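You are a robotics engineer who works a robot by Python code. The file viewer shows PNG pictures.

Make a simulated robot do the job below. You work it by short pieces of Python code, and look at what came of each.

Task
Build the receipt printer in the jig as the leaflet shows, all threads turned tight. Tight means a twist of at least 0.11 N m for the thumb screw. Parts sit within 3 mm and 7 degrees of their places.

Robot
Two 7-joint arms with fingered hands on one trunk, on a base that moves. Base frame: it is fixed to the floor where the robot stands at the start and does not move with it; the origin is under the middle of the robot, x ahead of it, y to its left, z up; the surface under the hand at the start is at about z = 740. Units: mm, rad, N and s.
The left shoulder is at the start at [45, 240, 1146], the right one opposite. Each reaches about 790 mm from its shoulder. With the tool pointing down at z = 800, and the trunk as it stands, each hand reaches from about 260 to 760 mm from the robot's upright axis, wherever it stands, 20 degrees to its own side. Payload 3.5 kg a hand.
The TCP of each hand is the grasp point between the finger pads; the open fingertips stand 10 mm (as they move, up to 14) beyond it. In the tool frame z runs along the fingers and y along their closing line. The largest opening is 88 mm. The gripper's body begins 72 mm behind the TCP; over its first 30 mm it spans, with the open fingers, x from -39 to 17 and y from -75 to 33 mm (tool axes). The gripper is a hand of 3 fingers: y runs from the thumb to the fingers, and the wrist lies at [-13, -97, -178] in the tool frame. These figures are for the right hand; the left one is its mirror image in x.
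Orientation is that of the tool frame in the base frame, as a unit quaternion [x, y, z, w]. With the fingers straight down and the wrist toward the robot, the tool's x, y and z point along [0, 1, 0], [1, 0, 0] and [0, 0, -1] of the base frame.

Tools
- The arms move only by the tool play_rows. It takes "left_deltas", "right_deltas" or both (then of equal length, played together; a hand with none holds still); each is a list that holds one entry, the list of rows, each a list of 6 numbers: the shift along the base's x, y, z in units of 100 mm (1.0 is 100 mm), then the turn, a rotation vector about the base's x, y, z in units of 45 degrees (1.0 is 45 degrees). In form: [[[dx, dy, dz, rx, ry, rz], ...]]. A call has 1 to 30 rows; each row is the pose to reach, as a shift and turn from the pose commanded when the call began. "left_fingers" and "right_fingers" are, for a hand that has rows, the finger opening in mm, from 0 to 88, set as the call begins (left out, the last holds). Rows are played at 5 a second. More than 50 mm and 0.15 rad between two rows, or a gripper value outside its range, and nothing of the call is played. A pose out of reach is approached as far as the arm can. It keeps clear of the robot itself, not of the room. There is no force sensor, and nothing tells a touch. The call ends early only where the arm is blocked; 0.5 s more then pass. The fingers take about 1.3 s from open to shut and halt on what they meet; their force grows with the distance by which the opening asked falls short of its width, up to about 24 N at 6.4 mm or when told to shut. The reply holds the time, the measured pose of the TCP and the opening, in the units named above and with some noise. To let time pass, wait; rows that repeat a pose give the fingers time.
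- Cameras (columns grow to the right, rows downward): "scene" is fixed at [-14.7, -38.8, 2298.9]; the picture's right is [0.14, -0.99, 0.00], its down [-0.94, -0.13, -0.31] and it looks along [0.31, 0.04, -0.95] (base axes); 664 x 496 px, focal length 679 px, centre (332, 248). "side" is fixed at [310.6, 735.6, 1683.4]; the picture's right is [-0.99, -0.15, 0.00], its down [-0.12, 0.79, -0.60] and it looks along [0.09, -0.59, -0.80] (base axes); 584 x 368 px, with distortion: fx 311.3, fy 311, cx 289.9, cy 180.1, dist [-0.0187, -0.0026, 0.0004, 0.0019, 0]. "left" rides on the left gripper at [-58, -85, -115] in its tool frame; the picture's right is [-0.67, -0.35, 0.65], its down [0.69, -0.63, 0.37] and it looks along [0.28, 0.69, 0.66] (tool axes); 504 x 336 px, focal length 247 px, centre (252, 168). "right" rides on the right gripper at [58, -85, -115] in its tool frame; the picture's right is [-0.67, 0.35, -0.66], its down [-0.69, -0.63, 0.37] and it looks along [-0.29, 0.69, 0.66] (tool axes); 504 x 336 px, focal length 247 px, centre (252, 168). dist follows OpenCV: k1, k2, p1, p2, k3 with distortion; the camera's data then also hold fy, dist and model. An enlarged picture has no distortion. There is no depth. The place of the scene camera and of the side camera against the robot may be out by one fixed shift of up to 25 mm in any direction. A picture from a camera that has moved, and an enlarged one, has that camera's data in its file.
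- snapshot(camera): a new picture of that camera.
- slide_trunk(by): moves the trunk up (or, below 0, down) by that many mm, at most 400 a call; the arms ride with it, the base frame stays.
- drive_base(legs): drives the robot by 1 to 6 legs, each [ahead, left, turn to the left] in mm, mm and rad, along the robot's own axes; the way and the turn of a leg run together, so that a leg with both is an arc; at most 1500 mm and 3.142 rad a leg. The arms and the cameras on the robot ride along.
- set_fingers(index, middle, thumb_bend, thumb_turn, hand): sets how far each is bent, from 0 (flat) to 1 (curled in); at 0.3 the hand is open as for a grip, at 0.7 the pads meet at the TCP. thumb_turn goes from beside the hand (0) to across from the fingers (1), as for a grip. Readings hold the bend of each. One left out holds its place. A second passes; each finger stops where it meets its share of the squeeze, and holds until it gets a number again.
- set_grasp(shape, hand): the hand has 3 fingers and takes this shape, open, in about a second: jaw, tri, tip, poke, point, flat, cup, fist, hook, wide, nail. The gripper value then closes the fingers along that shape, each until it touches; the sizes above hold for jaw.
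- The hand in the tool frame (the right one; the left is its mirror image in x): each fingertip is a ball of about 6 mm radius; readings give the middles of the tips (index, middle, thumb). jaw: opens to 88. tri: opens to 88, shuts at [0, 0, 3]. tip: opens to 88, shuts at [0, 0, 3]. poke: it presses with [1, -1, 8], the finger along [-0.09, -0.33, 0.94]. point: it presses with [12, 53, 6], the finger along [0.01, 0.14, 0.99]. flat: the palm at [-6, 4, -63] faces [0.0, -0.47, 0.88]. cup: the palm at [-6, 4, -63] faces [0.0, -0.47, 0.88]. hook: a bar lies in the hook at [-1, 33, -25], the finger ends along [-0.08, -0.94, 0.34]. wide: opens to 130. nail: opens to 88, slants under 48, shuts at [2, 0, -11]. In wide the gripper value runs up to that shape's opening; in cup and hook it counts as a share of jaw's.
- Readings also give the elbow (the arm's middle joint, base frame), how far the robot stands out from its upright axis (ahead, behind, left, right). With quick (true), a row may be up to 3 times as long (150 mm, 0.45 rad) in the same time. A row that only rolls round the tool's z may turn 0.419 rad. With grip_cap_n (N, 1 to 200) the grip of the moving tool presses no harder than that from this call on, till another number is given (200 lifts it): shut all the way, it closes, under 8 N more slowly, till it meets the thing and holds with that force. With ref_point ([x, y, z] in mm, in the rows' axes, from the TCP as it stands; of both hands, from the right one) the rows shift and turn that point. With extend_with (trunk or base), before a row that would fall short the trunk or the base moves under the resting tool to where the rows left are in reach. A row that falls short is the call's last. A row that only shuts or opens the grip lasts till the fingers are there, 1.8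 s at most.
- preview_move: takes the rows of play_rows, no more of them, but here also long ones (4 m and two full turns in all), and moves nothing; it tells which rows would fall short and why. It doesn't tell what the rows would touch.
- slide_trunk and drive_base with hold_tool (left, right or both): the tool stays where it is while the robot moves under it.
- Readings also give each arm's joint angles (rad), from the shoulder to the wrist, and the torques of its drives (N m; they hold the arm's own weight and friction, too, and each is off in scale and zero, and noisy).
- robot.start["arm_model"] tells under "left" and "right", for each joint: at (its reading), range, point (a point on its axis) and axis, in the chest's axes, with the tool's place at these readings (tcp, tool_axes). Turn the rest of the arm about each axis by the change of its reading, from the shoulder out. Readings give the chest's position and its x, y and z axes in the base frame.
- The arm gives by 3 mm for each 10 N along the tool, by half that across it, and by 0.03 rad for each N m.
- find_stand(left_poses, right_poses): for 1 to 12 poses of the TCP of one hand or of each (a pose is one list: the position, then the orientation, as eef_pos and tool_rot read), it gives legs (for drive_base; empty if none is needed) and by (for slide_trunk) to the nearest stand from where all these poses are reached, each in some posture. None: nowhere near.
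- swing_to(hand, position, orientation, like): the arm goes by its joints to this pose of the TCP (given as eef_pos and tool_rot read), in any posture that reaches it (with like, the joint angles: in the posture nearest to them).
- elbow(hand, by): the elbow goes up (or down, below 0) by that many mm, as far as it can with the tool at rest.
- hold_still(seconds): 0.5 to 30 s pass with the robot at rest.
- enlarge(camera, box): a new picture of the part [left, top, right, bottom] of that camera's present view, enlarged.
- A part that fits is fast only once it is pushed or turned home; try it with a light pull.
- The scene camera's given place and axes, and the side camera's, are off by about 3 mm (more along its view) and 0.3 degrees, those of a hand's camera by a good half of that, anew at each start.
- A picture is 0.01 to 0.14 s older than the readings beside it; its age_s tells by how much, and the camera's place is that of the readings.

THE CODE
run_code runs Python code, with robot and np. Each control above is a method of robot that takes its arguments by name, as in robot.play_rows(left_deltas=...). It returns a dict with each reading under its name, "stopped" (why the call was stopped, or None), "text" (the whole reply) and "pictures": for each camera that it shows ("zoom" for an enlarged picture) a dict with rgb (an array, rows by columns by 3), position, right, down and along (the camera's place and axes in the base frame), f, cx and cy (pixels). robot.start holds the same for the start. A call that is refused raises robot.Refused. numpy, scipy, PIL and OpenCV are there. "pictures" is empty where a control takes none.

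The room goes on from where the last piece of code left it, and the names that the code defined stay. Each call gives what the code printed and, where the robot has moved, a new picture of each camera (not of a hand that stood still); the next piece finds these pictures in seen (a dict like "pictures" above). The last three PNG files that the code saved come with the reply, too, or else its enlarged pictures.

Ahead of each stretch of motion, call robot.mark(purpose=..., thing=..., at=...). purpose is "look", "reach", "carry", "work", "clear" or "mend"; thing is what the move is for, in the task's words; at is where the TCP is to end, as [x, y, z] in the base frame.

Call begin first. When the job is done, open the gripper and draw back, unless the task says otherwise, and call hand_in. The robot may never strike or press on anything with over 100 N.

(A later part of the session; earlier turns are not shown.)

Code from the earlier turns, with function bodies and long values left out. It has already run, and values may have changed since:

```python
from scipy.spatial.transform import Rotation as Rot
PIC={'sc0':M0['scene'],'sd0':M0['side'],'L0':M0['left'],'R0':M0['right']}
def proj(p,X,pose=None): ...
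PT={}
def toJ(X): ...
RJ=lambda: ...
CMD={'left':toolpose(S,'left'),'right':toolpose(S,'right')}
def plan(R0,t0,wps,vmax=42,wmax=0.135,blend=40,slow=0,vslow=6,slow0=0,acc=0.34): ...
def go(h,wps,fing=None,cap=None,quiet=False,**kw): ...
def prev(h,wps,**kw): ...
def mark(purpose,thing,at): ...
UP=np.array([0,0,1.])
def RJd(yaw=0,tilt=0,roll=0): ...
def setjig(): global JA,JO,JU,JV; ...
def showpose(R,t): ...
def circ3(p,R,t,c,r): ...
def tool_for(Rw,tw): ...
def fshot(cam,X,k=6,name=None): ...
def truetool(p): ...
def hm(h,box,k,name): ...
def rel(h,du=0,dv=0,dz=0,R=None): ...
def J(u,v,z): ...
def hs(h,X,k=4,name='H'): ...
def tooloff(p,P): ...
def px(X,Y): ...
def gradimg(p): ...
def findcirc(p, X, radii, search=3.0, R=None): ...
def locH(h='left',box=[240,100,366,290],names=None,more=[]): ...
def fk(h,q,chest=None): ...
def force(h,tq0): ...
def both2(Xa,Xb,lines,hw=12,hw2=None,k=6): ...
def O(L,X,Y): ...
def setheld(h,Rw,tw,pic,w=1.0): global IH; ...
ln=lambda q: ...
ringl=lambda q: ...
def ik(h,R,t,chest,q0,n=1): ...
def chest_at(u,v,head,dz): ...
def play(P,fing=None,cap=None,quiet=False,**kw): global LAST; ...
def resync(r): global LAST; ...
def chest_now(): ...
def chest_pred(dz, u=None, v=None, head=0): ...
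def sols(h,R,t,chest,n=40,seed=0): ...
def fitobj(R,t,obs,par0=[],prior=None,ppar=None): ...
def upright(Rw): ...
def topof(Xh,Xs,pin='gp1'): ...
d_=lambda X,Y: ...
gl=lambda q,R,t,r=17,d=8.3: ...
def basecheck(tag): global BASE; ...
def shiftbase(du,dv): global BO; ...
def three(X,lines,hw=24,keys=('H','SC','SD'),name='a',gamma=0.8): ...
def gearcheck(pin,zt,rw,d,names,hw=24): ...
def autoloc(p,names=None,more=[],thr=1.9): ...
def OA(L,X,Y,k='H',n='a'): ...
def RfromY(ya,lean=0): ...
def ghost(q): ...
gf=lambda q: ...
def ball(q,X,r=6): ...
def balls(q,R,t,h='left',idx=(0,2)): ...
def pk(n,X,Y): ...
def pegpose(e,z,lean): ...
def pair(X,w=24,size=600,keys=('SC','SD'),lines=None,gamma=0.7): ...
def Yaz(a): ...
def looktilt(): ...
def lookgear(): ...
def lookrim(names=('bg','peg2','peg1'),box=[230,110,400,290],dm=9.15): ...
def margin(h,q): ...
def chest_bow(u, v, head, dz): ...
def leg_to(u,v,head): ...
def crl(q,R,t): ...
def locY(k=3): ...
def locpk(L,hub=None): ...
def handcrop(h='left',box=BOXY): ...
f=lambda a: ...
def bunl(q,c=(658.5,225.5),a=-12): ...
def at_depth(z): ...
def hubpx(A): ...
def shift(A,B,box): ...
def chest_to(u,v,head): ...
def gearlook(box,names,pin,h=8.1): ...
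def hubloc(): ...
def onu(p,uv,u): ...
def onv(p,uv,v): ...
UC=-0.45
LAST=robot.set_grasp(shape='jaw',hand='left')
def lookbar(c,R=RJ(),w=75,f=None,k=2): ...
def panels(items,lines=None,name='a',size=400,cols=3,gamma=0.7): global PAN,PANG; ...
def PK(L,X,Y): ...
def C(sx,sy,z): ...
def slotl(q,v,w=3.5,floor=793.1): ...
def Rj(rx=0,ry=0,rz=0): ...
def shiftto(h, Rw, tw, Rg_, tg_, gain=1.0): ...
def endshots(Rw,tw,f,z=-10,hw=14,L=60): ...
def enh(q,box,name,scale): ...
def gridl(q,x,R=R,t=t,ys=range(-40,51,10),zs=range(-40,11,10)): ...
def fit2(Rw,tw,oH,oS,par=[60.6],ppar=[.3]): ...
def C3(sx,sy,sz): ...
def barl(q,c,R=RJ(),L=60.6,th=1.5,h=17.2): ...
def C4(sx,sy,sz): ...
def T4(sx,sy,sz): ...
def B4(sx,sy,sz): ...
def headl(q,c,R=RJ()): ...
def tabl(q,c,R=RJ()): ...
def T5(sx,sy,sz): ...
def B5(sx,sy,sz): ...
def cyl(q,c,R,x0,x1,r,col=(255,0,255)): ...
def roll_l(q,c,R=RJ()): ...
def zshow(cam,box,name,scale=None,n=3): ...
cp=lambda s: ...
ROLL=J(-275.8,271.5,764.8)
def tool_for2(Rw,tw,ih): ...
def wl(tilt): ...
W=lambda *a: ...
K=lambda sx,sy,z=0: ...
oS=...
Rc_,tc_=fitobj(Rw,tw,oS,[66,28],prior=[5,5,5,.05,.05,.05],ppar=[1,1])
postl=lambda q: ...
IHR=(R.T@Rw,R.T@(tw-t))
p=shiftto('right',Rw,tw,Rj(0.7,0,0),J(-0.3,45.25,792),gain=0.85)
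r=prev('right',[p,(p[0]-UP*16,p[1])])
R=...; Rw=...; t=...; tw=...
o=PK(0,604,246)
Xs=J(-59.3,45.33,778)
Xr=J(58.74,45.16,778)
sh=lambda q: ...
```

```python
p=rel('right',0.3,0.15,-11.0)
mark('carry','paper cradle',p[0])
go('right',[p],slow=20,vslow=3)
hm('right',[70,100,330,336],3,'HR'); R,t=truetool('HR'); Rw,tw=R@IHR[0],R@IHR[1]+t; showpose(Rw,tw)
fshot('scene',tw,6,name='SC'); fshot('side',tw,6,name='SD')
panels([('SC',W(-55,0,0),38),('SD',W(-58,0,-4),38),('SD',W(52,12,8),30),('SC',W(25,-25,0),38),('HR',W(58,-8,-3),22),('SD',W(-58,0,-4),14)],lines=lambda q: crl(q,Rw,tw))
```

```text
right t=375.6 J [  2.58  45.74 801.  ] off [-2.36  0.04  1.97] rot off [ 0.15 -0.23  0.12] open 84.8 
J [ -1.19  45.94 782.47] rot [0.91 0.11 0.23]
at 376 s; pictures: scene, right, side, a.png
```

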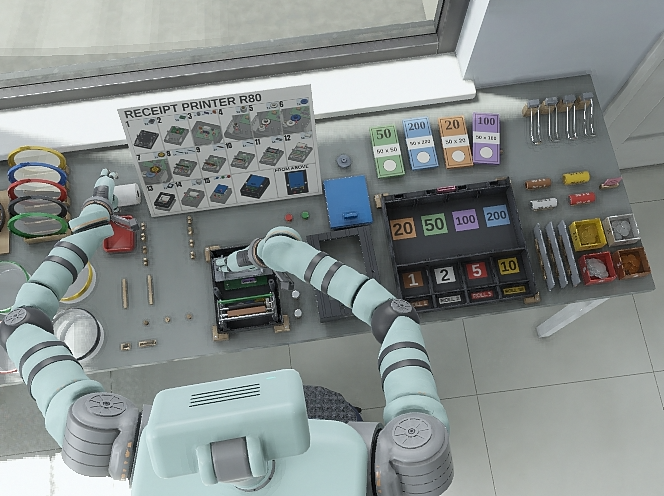

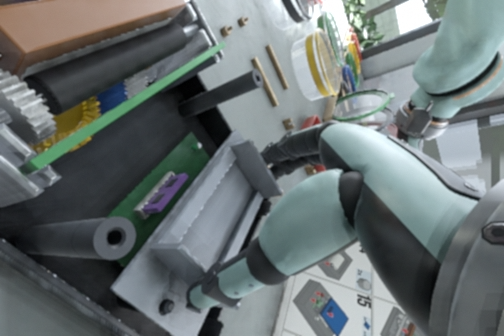

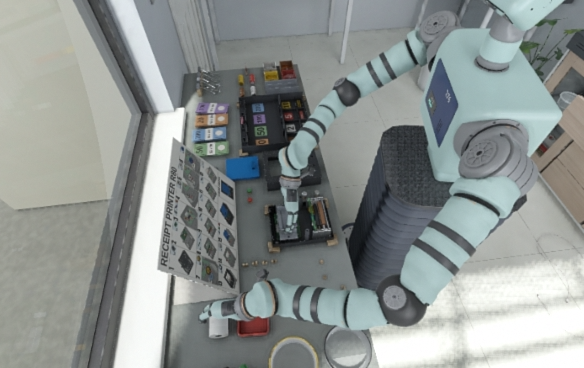

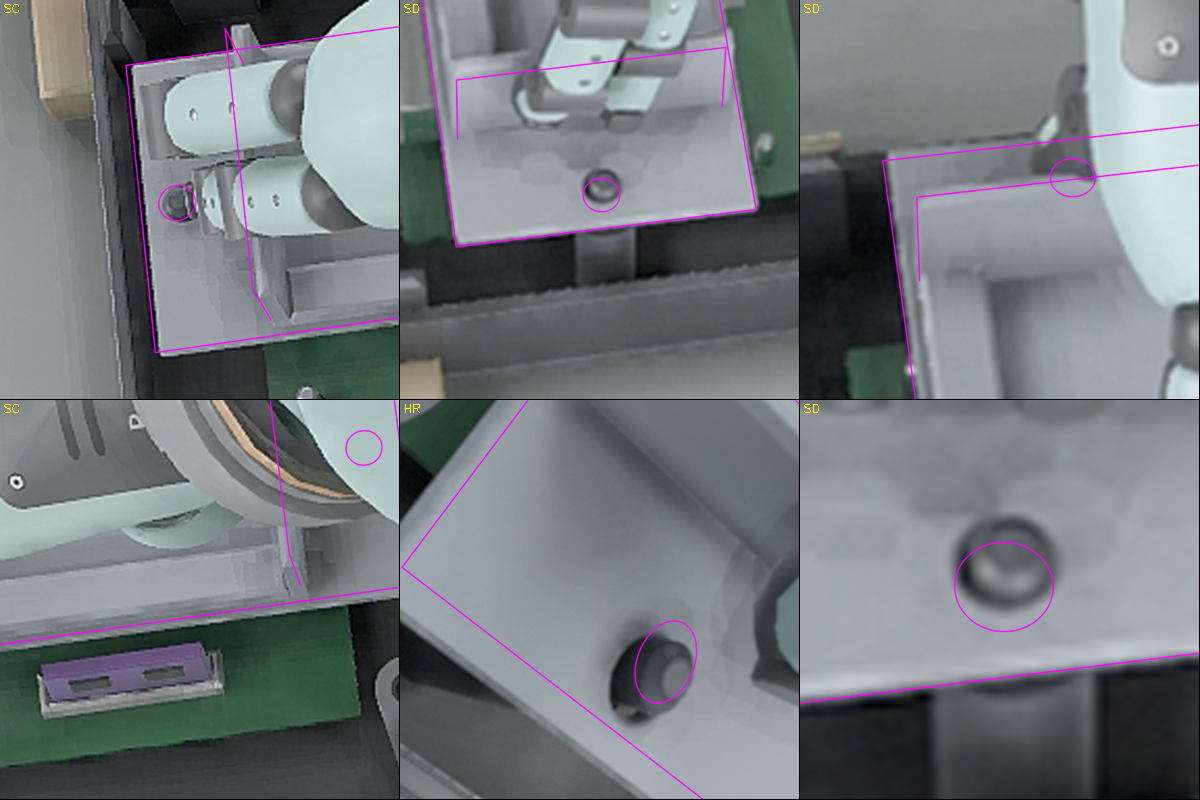

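```python
p=rel('right',0.3,0,-8.8)
mark('work','paper cradle',p[0])
go('right',[p],slow=20,vslow=4)
hm('right',[70,100,330,336],3,'HR'); R,t=truetool('HR'); Rw,tw=R@IHR[0],R@IHR[1]+t; showpose(Rw,tw)
fshot('scene',tw,6,name='SC'); fshot('side',tw,6,name='SD')
cs=J(-0.3,45.25,776)
panels([('SC',W(-55,0,0),38),('SD',W(-58,0,-4),38),('SD',W(52,12,8),30),('SC',W(25,-25,0),38),('HR',W(58,-8,-3),22),('SD',W(-58,0,-4),14)],lines=lambda q: crl(q,RJ(),cs))
print(LAST['right_fingertips'])
```

```text
right t=376.5 J [  3.43  45.8  795.  ] off [-1.81  0.1   4.77] rot off [ 0.28 -0.12  0.02] open 84.8 
J [ -1.01  45.67 776.27] rot [1.08 0.18 0.12]
[[4.3, 52.1, 0.5], [-10.1, 50.8, 3.6], [-0.7, -47.9, 1.5]]
at 377 s; pictures: scene, right, side, a.png
```

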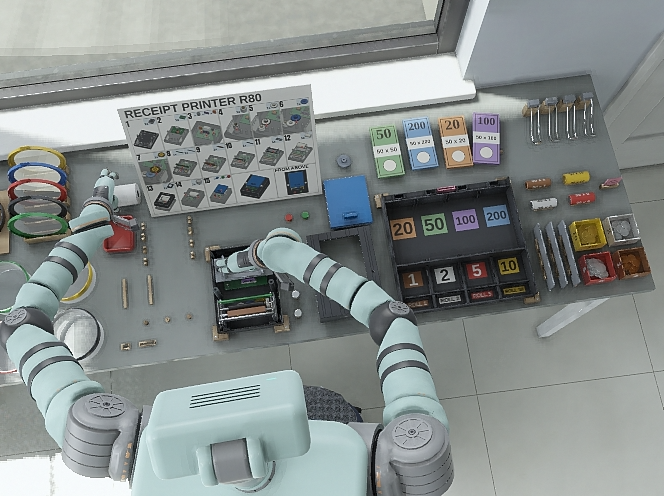

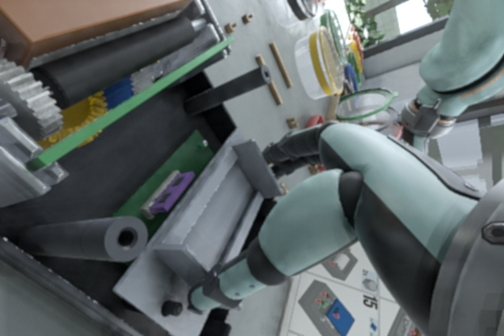

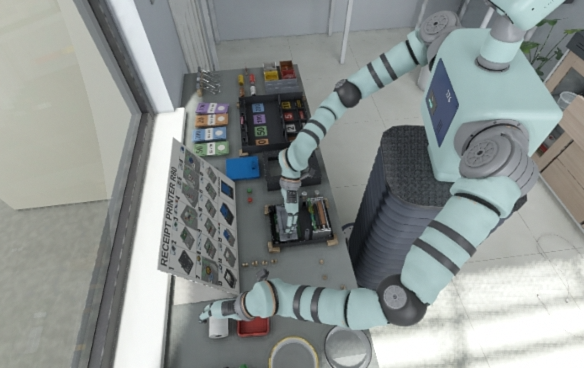

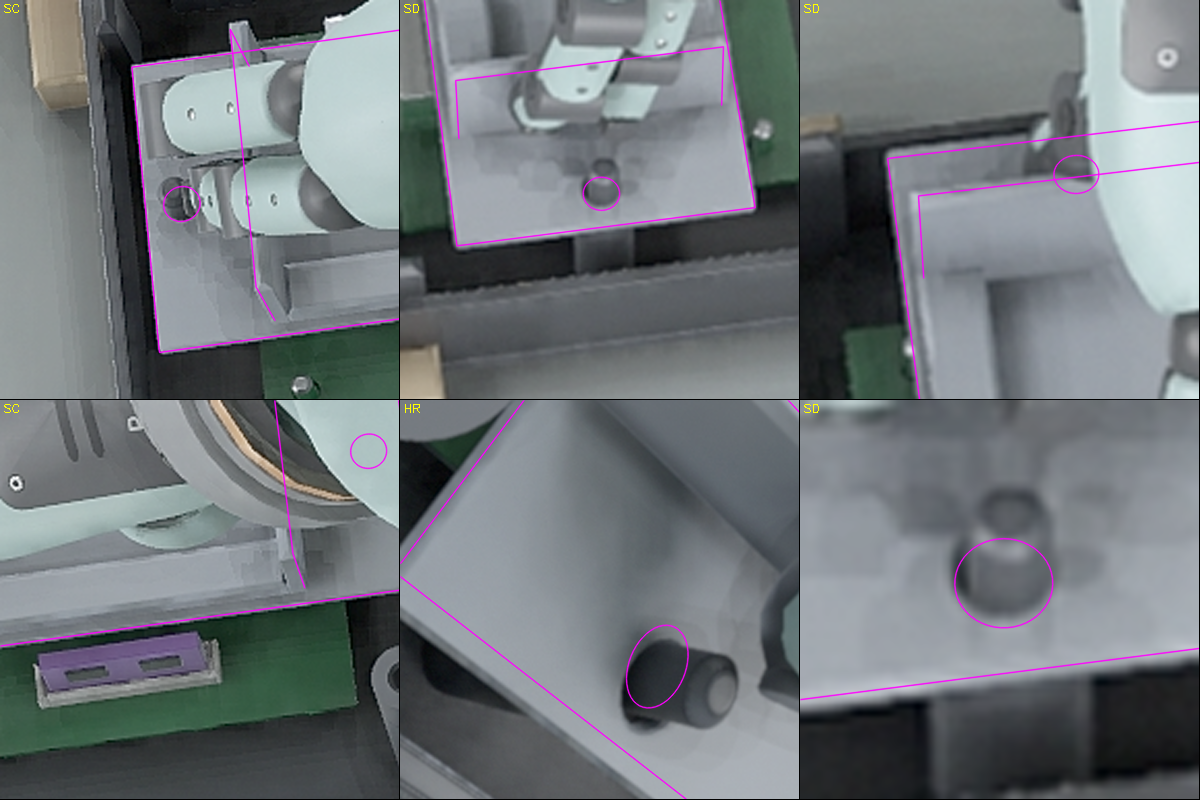

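```python
Xc=J(230,-6,780)
for k,n in(('c_cov','a'),('d_cov','b')):
    q=PIC[k]; print(q['rgb'].shape)
panels([('c_cov',Xc,135),('d_cov',Xc,135)],size=750,cols=2,gamma=0.6)
```

```text
(496, 664, 3)
(372, 584, 3)
at 377 s; pictures: a.png
```

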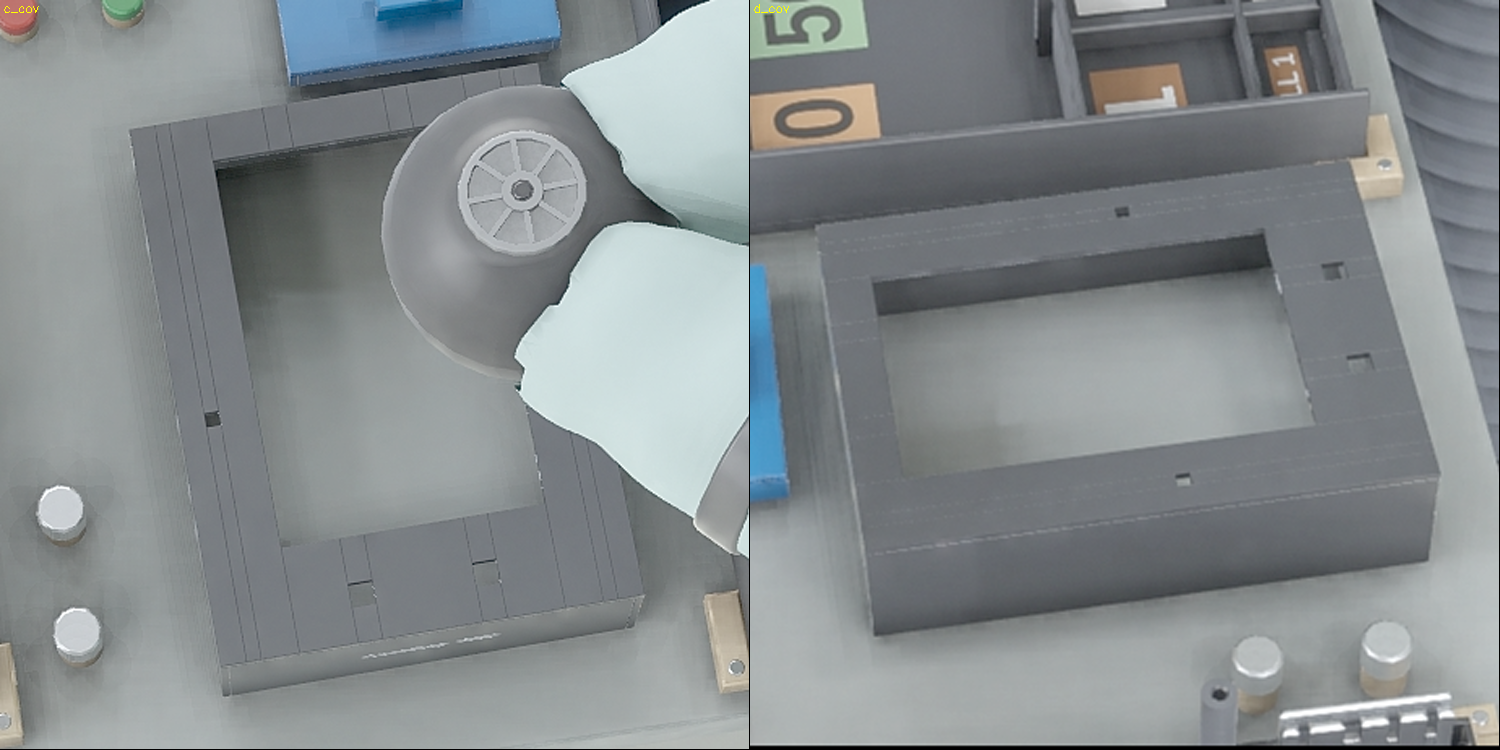

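```python
# par: a,b,h, wu, wfar, wnear, su, sv, bu, bv
P_=lambda f:f
obs=[PK(lambda p:(-p[0],p[1],0),130,129),PK(lambda p:(p[0],p[1],0),538,64),PK(lambda p:(-p[0],-p[1],0),220,666),PK(lambda p:(p[0],-p[1],0),644,595),
PK(lambda p:(-p[0],-p[1],-p[2]),225,696),PK(lambda p:(p[0],-p[1],-p[2]),636,627),
PK(lambda p:(-p[3],p[4],0),213,162),PK(lambda p:(-p[3],p[5],0),281,547),PK(lambda p:(p[3],p[5],0),546,504),PK(lambda p:(-p[6],p[7],0),212,418),PK(lambda p:(-p[8],p[9],0),361,593),PK(lambda p:(p[8],p[9],0),486,572),
PK(lambda p:(p[0],p[1],0),817,226),PK(lambda p:(-p[0],p[1],0),871,553),PK(lambda p:(-p[0],-p[1],0),1438,473),PK(lambda p:(p[0],-p[1],0),1348,160),
PK(lambda p:(-p[0],p[1],-p[2]),875,635),PK(lambda p:(-p[0],-p[1],-p[2]),1428,559),
PK(lambda p:(p[3],p[4],0),873,281),PK(lambda p:(-p[3],p[4],0),904,479),PK(lambda p:(p[3],p[5],0),1265,231),PK(lambda p:(-p[3],p[5],0),1314,423),
PK(lambda p:(-p[6],p[7],0),1184,480),PK(lambda p:(p[6],p[7],0),1122,212),PK(lambda p:(-p[8],p[9],0),1360,362),PK(lambda p:(p[8],p[9],0),1334,271)]
Rcov,tcov=fitobj(RJ(),J(230,-6,791.4),obs,[75,100,51,47,83,-60,63,-12,22,-82],prior=[5,5,5,.003,.003,.05],ppar=[2,2,3,9,9,9,5,5,9,9])
```

```text
res/sigma [-1.1  4.1 -0.7  1.7  0.7 -0.1  0.9 -1.8 -3.1 -0.1 -2.5 -1.7  2.3  0.1  2.6  0.6 -2.9 -0.9  0.3  2.1  1.8  0.7  0.6  0.6  0.4  1.1 -6.1 -2.7  2.2  0.5  1.2 -0.3  0.9
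  0.6  1.  -0.1 -1.8 -3.2  0.9  0.3 -1.7 -3.3  1.8  1.8 -1.4  0.7 -0.5  0.6 -1.   1.8 -0.5  0.1] par [ 75.13  99.78  50.06  46.61  83.11 -61.81  63.32 -11.71  22.06 -82.83]
J [233.15  -4.31 792.  ] rot [-0.19 -0.06  1.51]
at 377 s; pictures: none, as the robot has not moved
```

```python
hs('left',ROLL,2,'H'); R,t=truetool('H'); print(toJ(t))
fshot('scene',ROLL,6,name='SC'); fshot('side',ROLL,6,name='SD')
panels([(k,ROLL+UP*15,60) for k in('H','SC','SD')],lines=lambda q: cyl(q,ROLL,RJ(),-40,40,25)+balls(q,R,t,idx=(0,1,2)))
print(LAST['left_fingertips'])
Rcov=Rj(0,0,1.5); tcov=J(233.15,-4.31,792)
Rp=RJd(1.5,0); gp=tcov+Rcov@[0,-80.9,0]
c=toJ(CMD['right'][1]); Rc=CMD['right'][0]
wr=[(J(c[0],c[1],875),Rc,30),(J(130,-20,905),Rot.from_rotvec(Rot.from_matrix(Rp@Rc.T).as_rotvec()*0.5).as_matrix()@Rc,50),(gp+UP*65,Rp,25),(gp+UP*16,Rp)]
pl=J(UC,-81,822)
r=prev('right',wr)
r=prev('right',wr+[(gp-UP*2,Rp),(gp+UP*105,Rp),(pl+UP*75,RJd(0)),(pl,RJd(0))])
```

```text
[-274.84  259.85  807.44]
[[-4.6, 38.9, 3.8], [9.6, 39.4, 4.1], [-0.6, -40.2, 2.9]]
17 rows: every row is in reach
right fingertips at the last pose, as now bent (base frame): [[404.0, -10.0, 809.0], [408.0, -24.0, 806.0], [311.0, -46.0, 807.0]]
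27 rows: every row is in reach
right fingertips at the last pose, as now bent (base frame): [[341.0, 216.0, 823.0], [344.0, 202.0, 820.0], [247.0, 182.0, 821.0]]
at 377 s; pictures: scene, side, a.png
```

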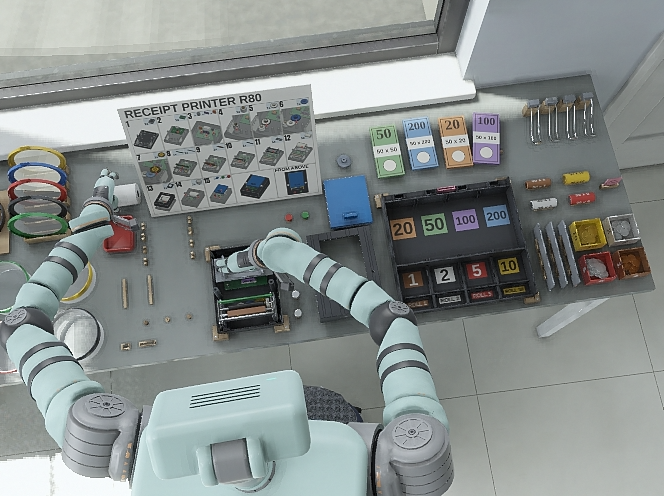

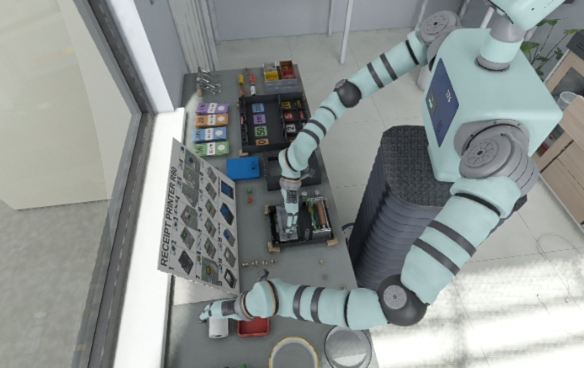

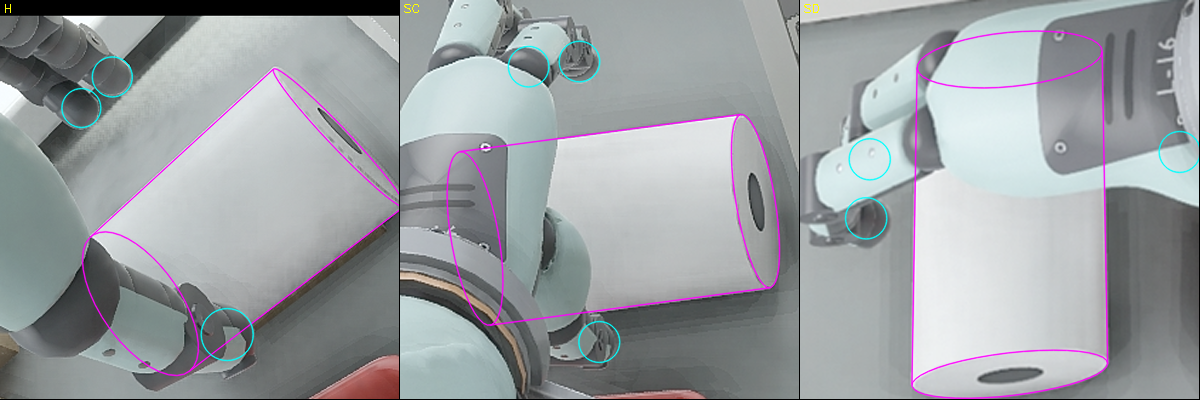

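```python
Rl=CMD['left'][0]; ax=Rl[:,2]
tgl=ROLL+JU*2.5-ax*2.3+UP*0.2
PL_=plan(*CMD['left'],[(tgl,Rl)],slow=20,vslow=9)
Rc,tc=CMD['right']
PR_=[(tc+UP*2,Rc),(tc+UP*3,Rc),(tc+UP*4,Rc)]+plan(Rc,tc+UP*4,[(tc+UP*52,Rc)],slow0=6)
mark('reach','paper roll',tgl)
play({'left':PL_,'right':PR_},{'right':100})
hs('left',ROLL,2,'H'); R,t=truetool('H'); print(toJ(t)); print([ (RJ().T@(R@b+t-ROLL)).round(1) for b in LAST['left_fingertips']], R.T@(ROLL-t))
fshot('scene',cs,6,name='a1'); fshot('side',cs,6,name='a2')
panels([('H',ROLL,60),('a1',cs,75),('a2',cs,75)],lines=lambda q: cyl(q,ROLL,RJ(),-40,40,25)+balls(q,R,t,idx=(0,1,2)) if q['cam']=='left' else crl(q,RJ(),cs+UP))
```

```text
left t=378.3 J [-274.68  269.72  766.2 ] off [-1.38 -1.18 -1.02] rot off [ 0.22 -0.39 -0.17] open 67.8 
right t=378.3 J [  5.6   45.37 843.1 ] off [ 0.36 -0.34  0.87] rot off [ 0.15 -0.23  0.12] open 101.6 
[-275.33  270.61  766.16]
[array([ 5.1, 37.6,  7.9]), array([-9.1, 38.2,  7.7]), array([  1.1, -38.9, -12. ])] [0.48 0.5  1.54]
at 378 s; pictures: scene, right, left, side, a.png
```

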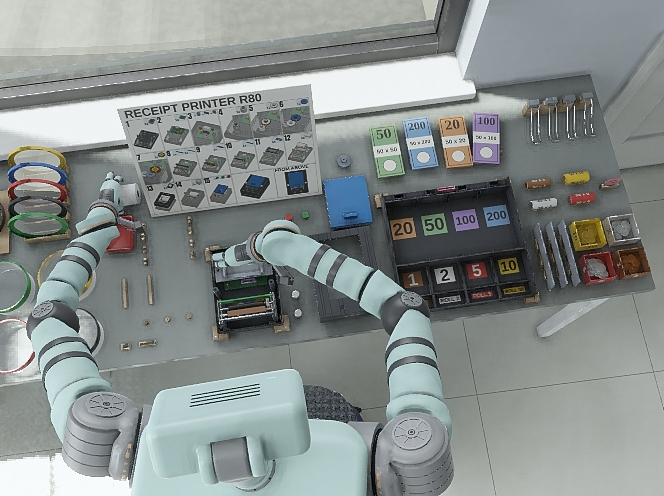

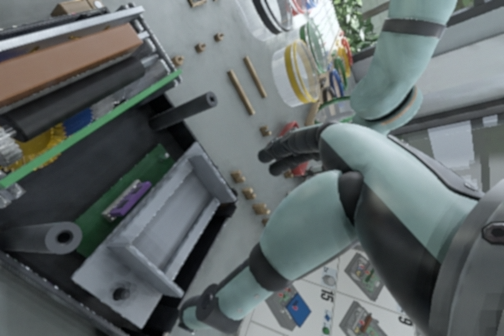

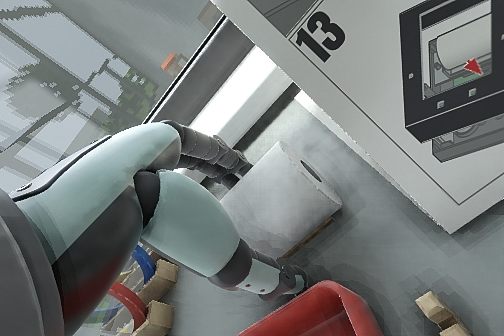

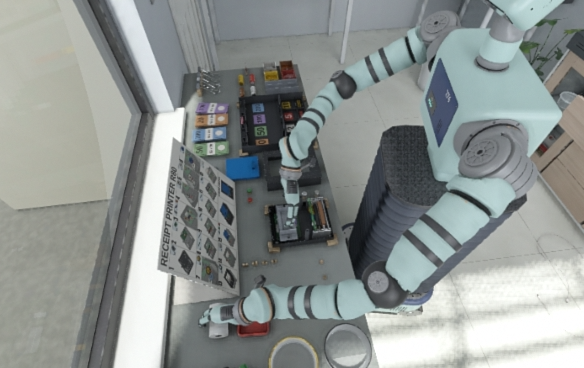

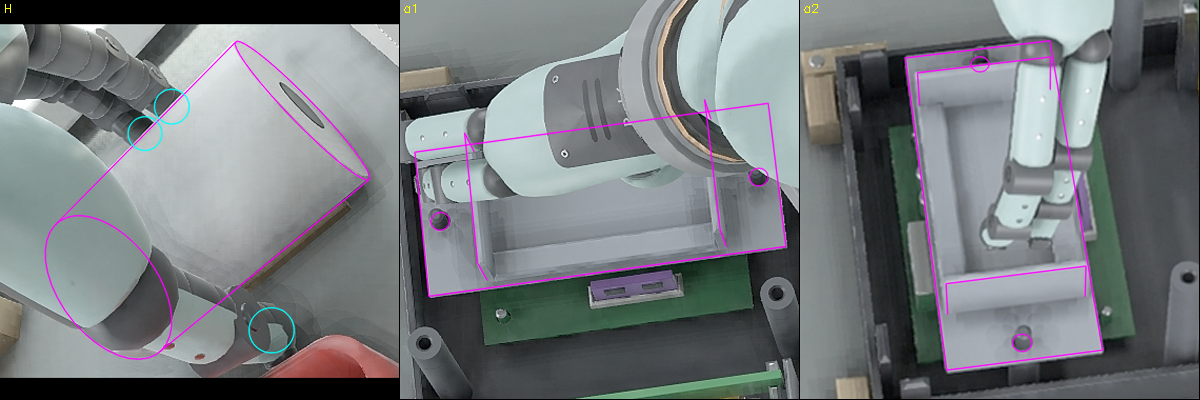

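```python
c=toJ(CMD['right'][1]); Rc=CMD['right'][0]
wr=[(J(c[0]+5,c[1],880),Rc,25),(J(130,-20,905),Rot.from_rotvec(Rot.from_matrix(Rp@Rc.T).as_rotvec()*0.5).as_matrix()@Rc,50),(gp+UP*65,Rp,25),(gp+UP*17,Rp)]
r=prev('right',wr,slow=12,vslow=9)
if 'every row' in r['text']:
    mark('reach','paper roll',CMD['left'][1])
    play({'left':[(CMD['left'][1],CMD['left'][0])],'right':plan(*CMD['right'],wr,slow=12,vslow=9)},{'left':0,'right':52},cap=9)
    hs('left',ROLL,2,'H'); R,t=truetool('H'); print(toJ(t)); print([ (RJ().T@(R@b+t-ROLL)).round(1) for b in LAST['left_fingertips']], R.T@(ROLL-t))
    fshot('scene',ROLL,6,name='SC'); fshot('side',ROLL,6,name='SD')
    panels([(k,ROLL+UP*5,60) for k in('H','SC','SD')],lines=lambda q: cyl(q,ROLL,RJ(),-40,40,25)+balls(q,R,t,idx=(0,1,2)))
```

```text
17 rows: every row is in reach
right fingertips at the last pose, as now bent (base frame): [[407.0, -8.0, 811.0], [412.0, -21.0, 810.0], [303.0, -48.0, 812.0]]
left t=382.0 J [-274.22  269.48  766.4 ] off [-0.92 -1.42 -0.82] rot off [ 0.15 -0.3  -0.15] open 43.9 
right t=382.0 J [233.69 -85.58 809.9 ] off [-1.58 -0.4   0.9 ] rot off [-0.11 -0.23  0.13] open 51.3 
[-274.86  269.25  765.94]
[array([ 5.9, 25.1,  4.5]), array([-8.8, 24.7,  3.6]), array([  0.5, -30.4, -10. ])] [0.95 1.88 1.68]
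at 382 s; pictures: scene, right, left, side, a.png
```

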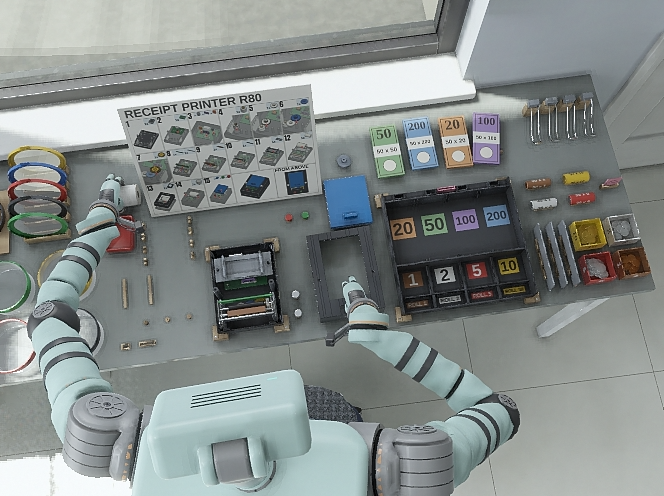

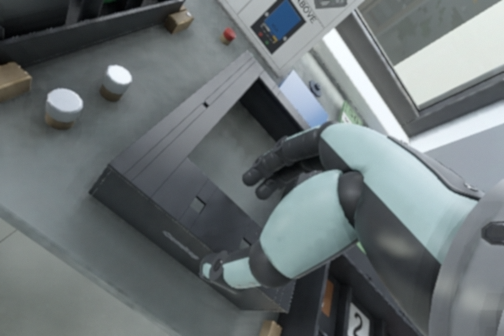

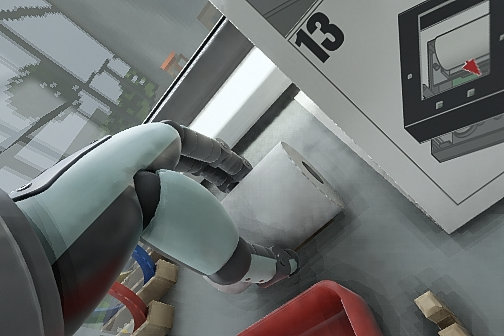

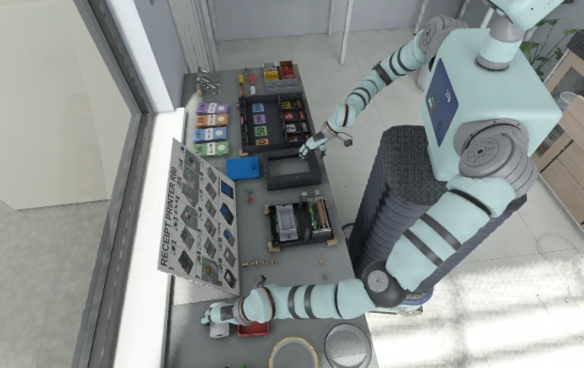

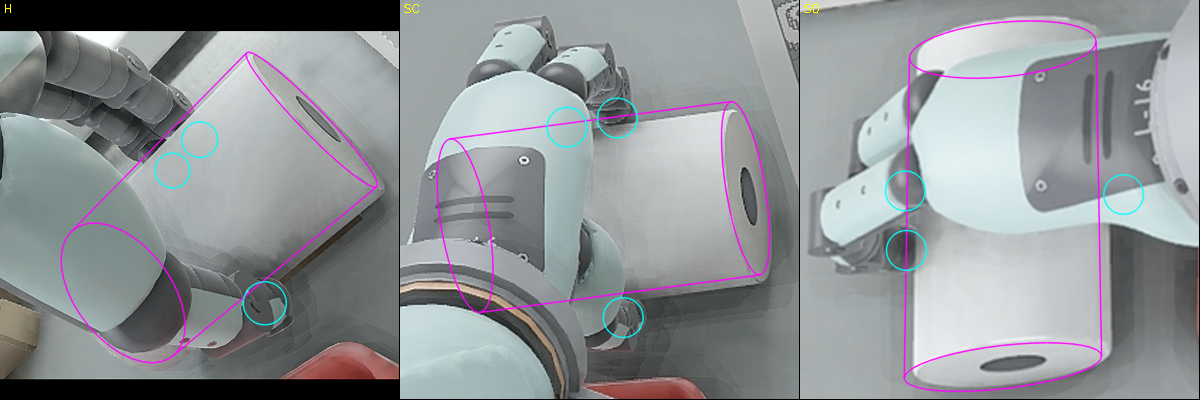

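```python
R,t=truetool('H'); IH=(R.T@Rj(10),R.T@(ROLL-JV*2.3+UP*1.2-t)); print(IH[1])
c=toJ(CMD['left'][1]); Rl=CMD['left'][0]
tg,Rh=tool_for(RJ(),J(-0.3+1.2,45.25,835))
wps=[(J(c[0],c[1]-4,835),Rl,25),(J(-255,160,880),Rl,45),(tg+UP*45,Rh,25),(tg,Rh)]
r=prev('left',wps,slow0=10,slow=10,vslow=8)
if 'every row' in r['text']:
    mark('carry','paper roll',tg)
    go('left',wps,slow0=10,slow=10,vslow=8)
    hs('left',tg,2,'H'); R,t=truetool('H'); Rw,tw=R@IH[0],R@IH[1]+t; showpose(Rw,tw)
    fshot('scene',tw,6,name='SC'); fshot('side',tw,6,name='SD')
    panels([(k,tw-UP*10,62) for k in('SC','SD','H')],size=600,cols=2,lines=lambda q: cyl(q,tw,Rw,-40,40,25),gamma=1)
```

```text
[ 0.94 -0.03 -0.07]
16 rows: every row is in reach
left fingertips at the last pose, as now bent (base frame): [[443.0, 234.0, 834.0], [439.0, 248.0, 833.0], [387.0, 223.0, 828.0]]
left t=386.2 J [  1.03  44.75 836.9 ] off [-0.81 -0.54  1.97] rot off [ 0.24 -0.24  0.19] open 43.6 
J [ -0.37  44.93 835.86] rot [ 0.31 -0.21  0.19]
at 386 s; pictures: scene, left, side, a.png
```

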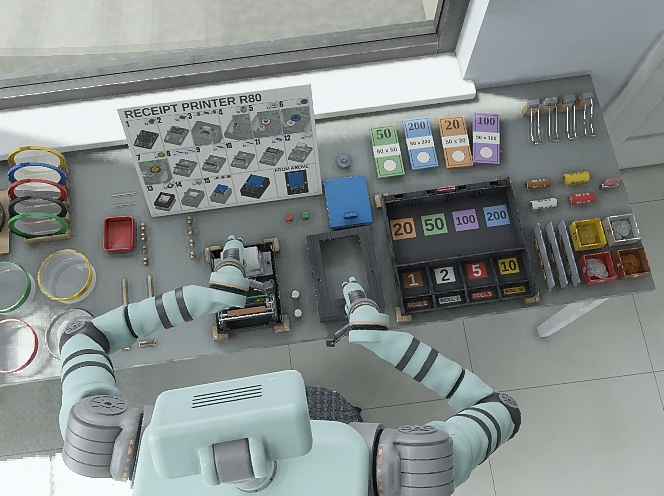

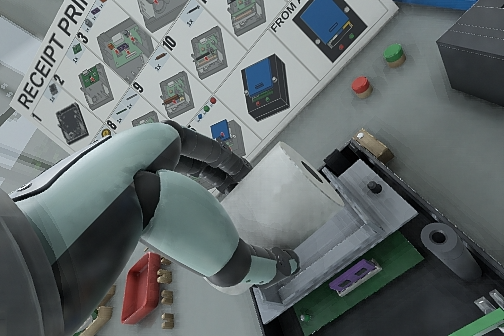

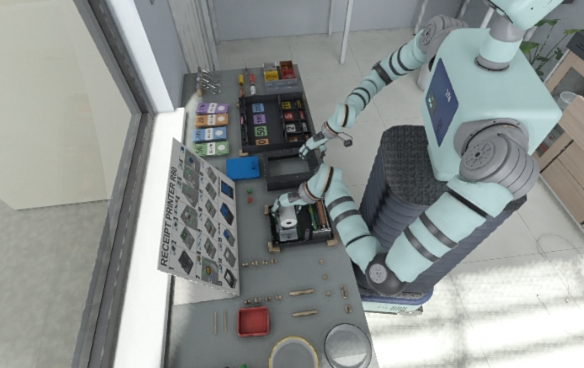

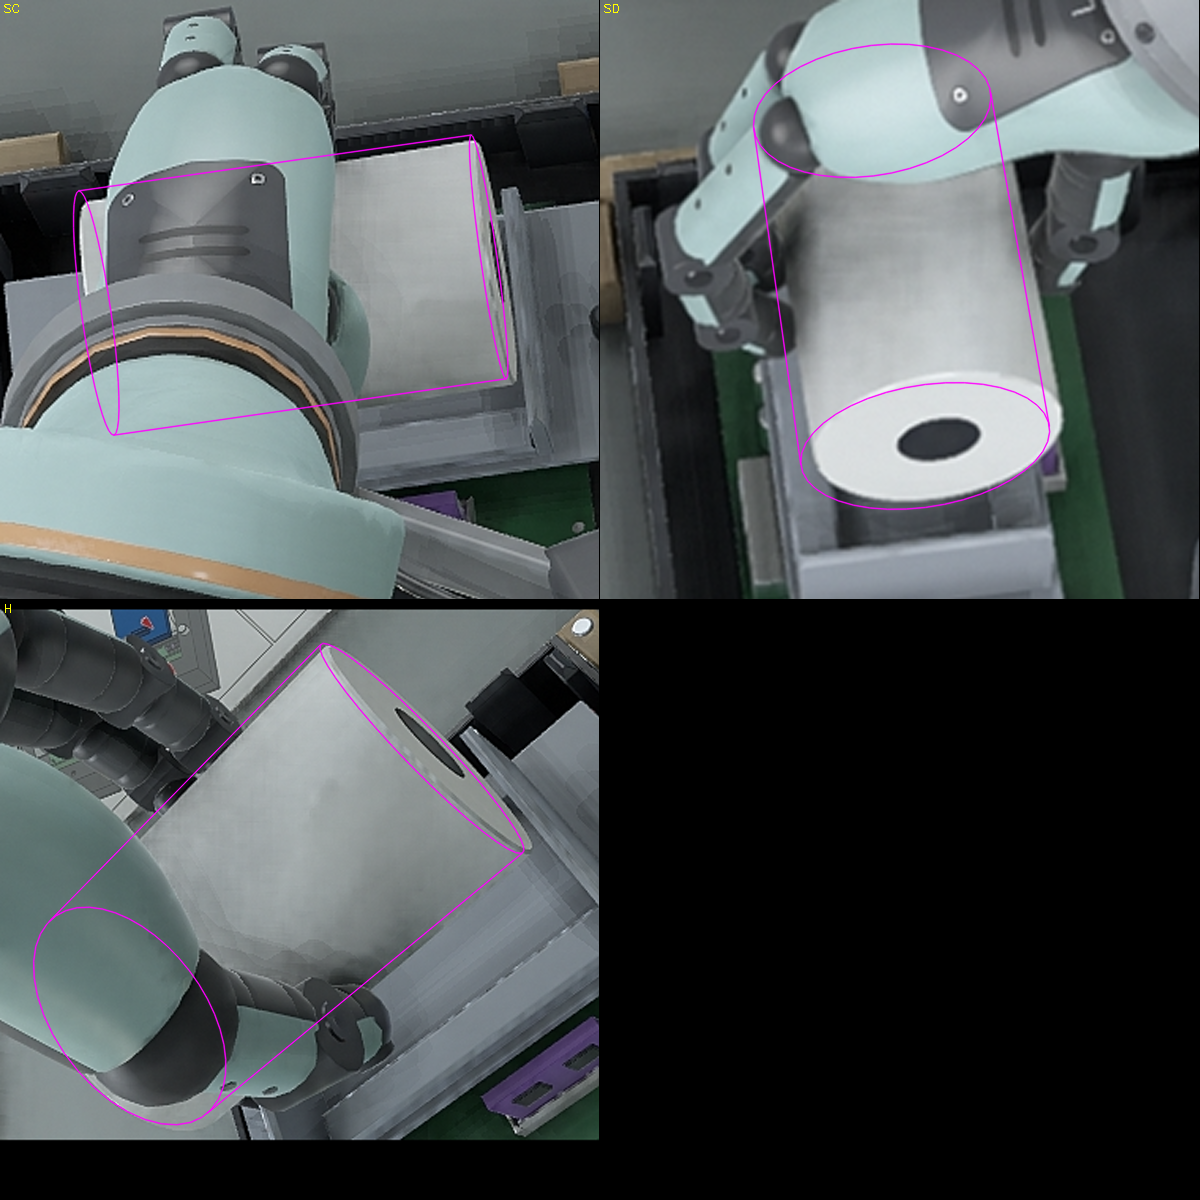

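```python
cc=lambda s:('c',25,s*39.95)
Rz_=np.stack([Rw[:,1],Rw[:,2],Rw[:,0]],1)
obs=[PK(cc(1),474,140),PK(cc(1),513,383),PK(cc(1),498,240),PK(cc(-1),87,201),PK(cc(-1),81,260),PK(cc(-1),813,447),PK(cc(-1),1062,417),PK(cc(-1),940,373),PK(cc(-1),935,499),PK((0,0,-39.95),939,439)]
R2,t2=fitobj(Rz_,tw,obs,prior=[5,5,5,.001,.02,.03]); Rw=np.stack([R2[:,2],R2[:,0],R2[:,1]],1); tw=t2; showpose(Rw,tw)
cs=J(-0.3,45.25,777)
wall=lambda q:[(proj(q,np.array([(s*x,y,z) for x,y,z in[(41.2,-25,23.2),(41.2,25,23.2),(44.2,25,23.2),(44.2,-25,23.2),(41.2,-25,23.2),(41.2,-25,0)]])@RJ().T+cs),(255,255,0)) for s in(-1,1)]
panels([('SC',cs+JU*42+UP*20,32),('SD',cs-JU*42+UP*20,32),('a2',cs+JU*42+UP*20,32)],lines=lambda q: wall(q)+cyl(q,tw,Rw,-40,40,25))
```

```text
res/sigma [ 0.6 -0.   0.1  1.5  0.1 -0.6 -0.6 -0.6 -0.2 -1.3 -1.2] par []
J [  0.83  42.88 836.48] rot [69.03 70.   70.3 ]
J [  0.83  42.88 836.48] rot [0.31 0.07 1.11]
at 386 s; pictures: a.png
```

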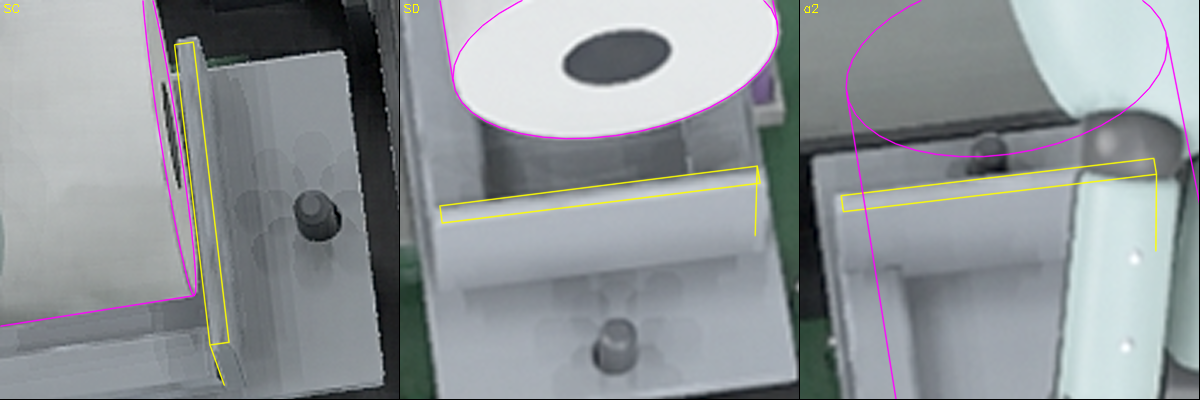

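```python
R,t=truetool('H'); IH=(R.T@Rw,R.T@(tw-t))
p1=shiftto('left',Rw,tw,Rj(0.3),J(0.25,45.25,829),gain=0.85); p2=(p1[0]-UP*22,p1[1])
mark('carry','paper roll',p2[0])
go('left',[p1+(2,),p2],slow=40,vslow=5)
hs('left',p2[0],2,'H'); R,t=truetool('H'); Rw,tw=R@IH[0],R@IH[1]+t; showpose(Rw,tw)
fshot('scene',tw,6,name='SC'); fshot('side',tw,6,name='SD')
panels([(k,tw-UP*5,58) for k in('SC','SD','H')],lines=lambda q: cyl(q,tw,Rw,-40,40,25),gamma=1)
```

```text
left t=387.9 J [  0.87  47.72 804.2 ] off [-0.53  0.43 -1.26] rot off [ 0.25 -0.12  0.16] open 42.3 
J [  0.13  45.69 804.92] rot [ 0.22  0.15 -0.  ]
at 388 s; pictures: scene, left, side, a.png
```

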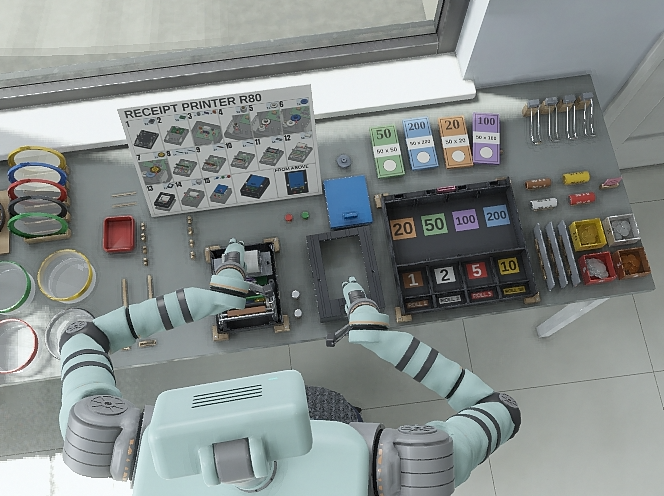

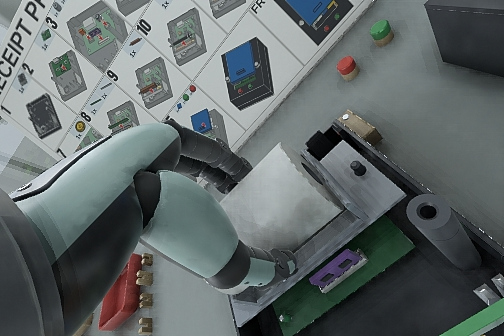

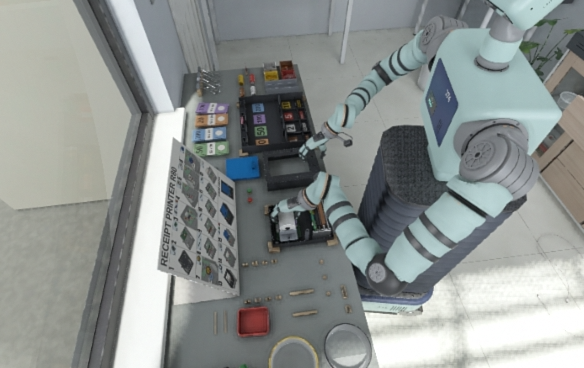

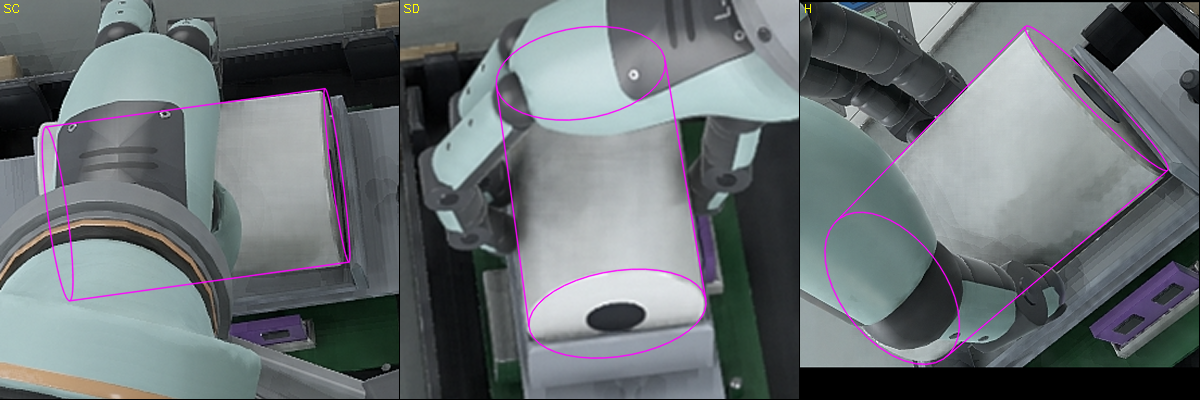

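```python
p=rel('left',0,-0.3,-3.4)
mark('carry','paper roll',p[0])
go('left',[p],slow=40,vslow=3)
hs('left',p[0],2,'H'); R,t=truetool('H'); Rw,tw=R@IH[0],R@IH[1]+t; showpose(Rw,tw)
Rl,tl=CMD['left']
wait=J(-215,-10,905)
wps=[(tl+UP*75,Rl,30),(wait,RJd(-25,-5))]
r=prev('left',wps,slow0=8)
if 'every row' in r['text']:
    mark('clear','paper roll',wait)
    play({'left':[(tl,Rl)]*3+plan(Rl,tl,wps,slow0=8)},{'left':64})
    rs=J(0,45.25,802)
    fshot('scene',rs,6,name='SC'); fshot('side',rs,6,name='SD')
    panels([(k,rs,58) for k in('SC','SD')],lines=lambda q: cyl(q,rs,RJ(),-40,40,25),gamma=1,size=500,cols=2)
```

```text
left t=388.6 J [  0.52  46.88 801.1 ] off [-0.88 -0.1  -0.96] rot off [ 0.16 -0.19  0.16] open 42.3 
J [ -0.24  44.47 802.22] rot [ 0.22  0.08 -0.04]
11 rows: every row is in reach
left fingertips at the last pose, as now bent (base frame): [[326.0, 414.0, 904.0], [329.0, 429.0, 903.0], [271.0, 429.0, 899.0]]
left t=393.2 J [-217.72  -10.65  904.7 ] off [-2.72 -0.65 -0.3 ] rot off [ 0.36 -0.09 -0.05] open 62.6
at 393 s; pictures: scene, left, side, a.png
```

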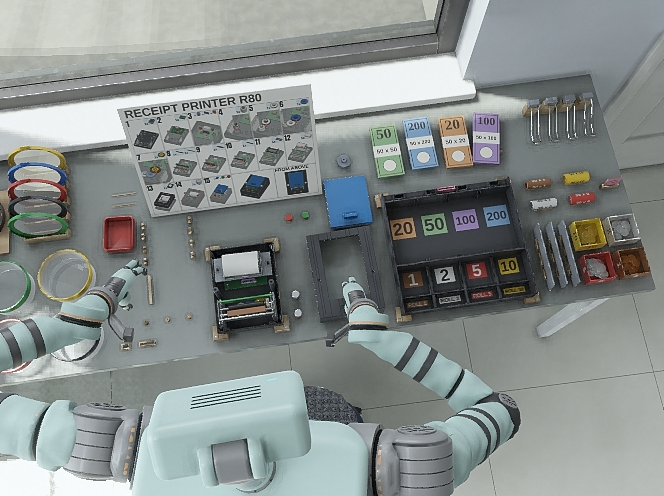

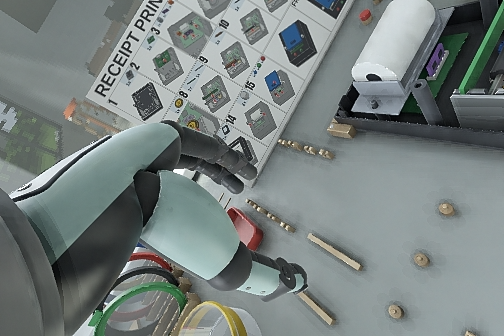

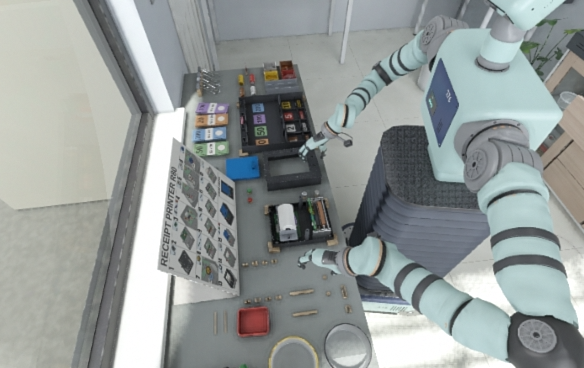

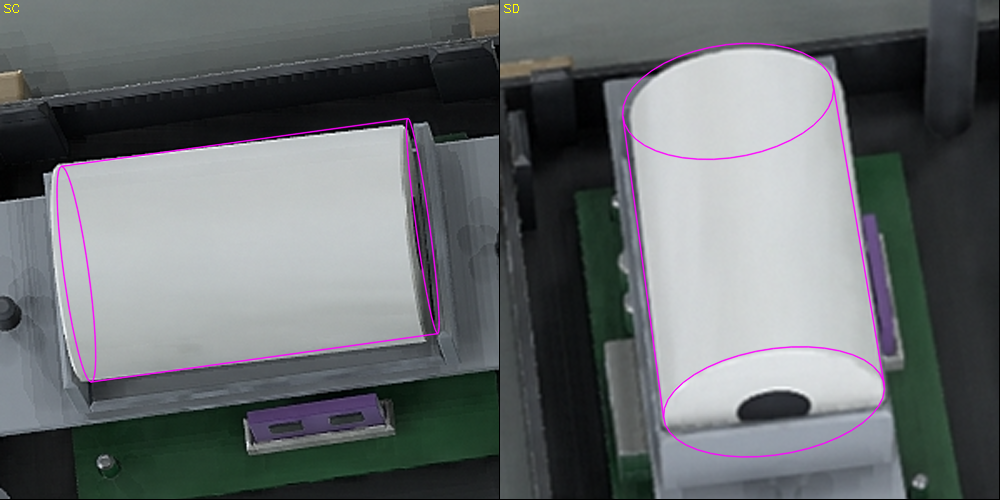

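```python
obs=[PK(cc(1),405,124),PK(cc(1),425,343),PK(cc(1),405,215),PK(cc(-1),57,165),PK(cc(-1),51,220),PK(cc(-1),82,381),PK(cc(-1),665,412),PK(cc(-1),885,388),PK(cc(-1),790,348),PK(cc(1),745,47),PK(cc(1),630,115),PK(cc(1),841,92),PK((0,0,-39.95),773,407)]
R2,t2=fitobj(np.stack([JV,UP,JU],1),rs,obs,prior=[5,5,5,.001,.02,.05]); showpose(np.stack([R2[:,2],R2[:,0],R2[:,1]],1),t2)
Xb=J(0,0,780)
fshot('scene',Xb,4,name='SC'); fshot('side',Xb,4,name='SD'); hs('left',J(-40,10,790),3,'H')
panels([('SC',Xb,115),('SD',Xb,115),('H',J(-50,20,785),80)],size=600,cols=2,gamma=0.6,lines=lambda q: crl(q,RJ(),cs) if q['cam']!='left' else [])
```

```text
res/sigma [ 2.1  2.4  1.4  0.2 -0.   1.2  1.2 -0.3 -1.4  0.  -0.2  0.7  1.5 -0.7] par []
J [ -1.77  44.38 802.95] rot [70.35 68.79 68.03]
J [ -1.77  44.38 802.95] rot [ 0.    0.63 -1.29]
at 393 s; pictures: a.png
```

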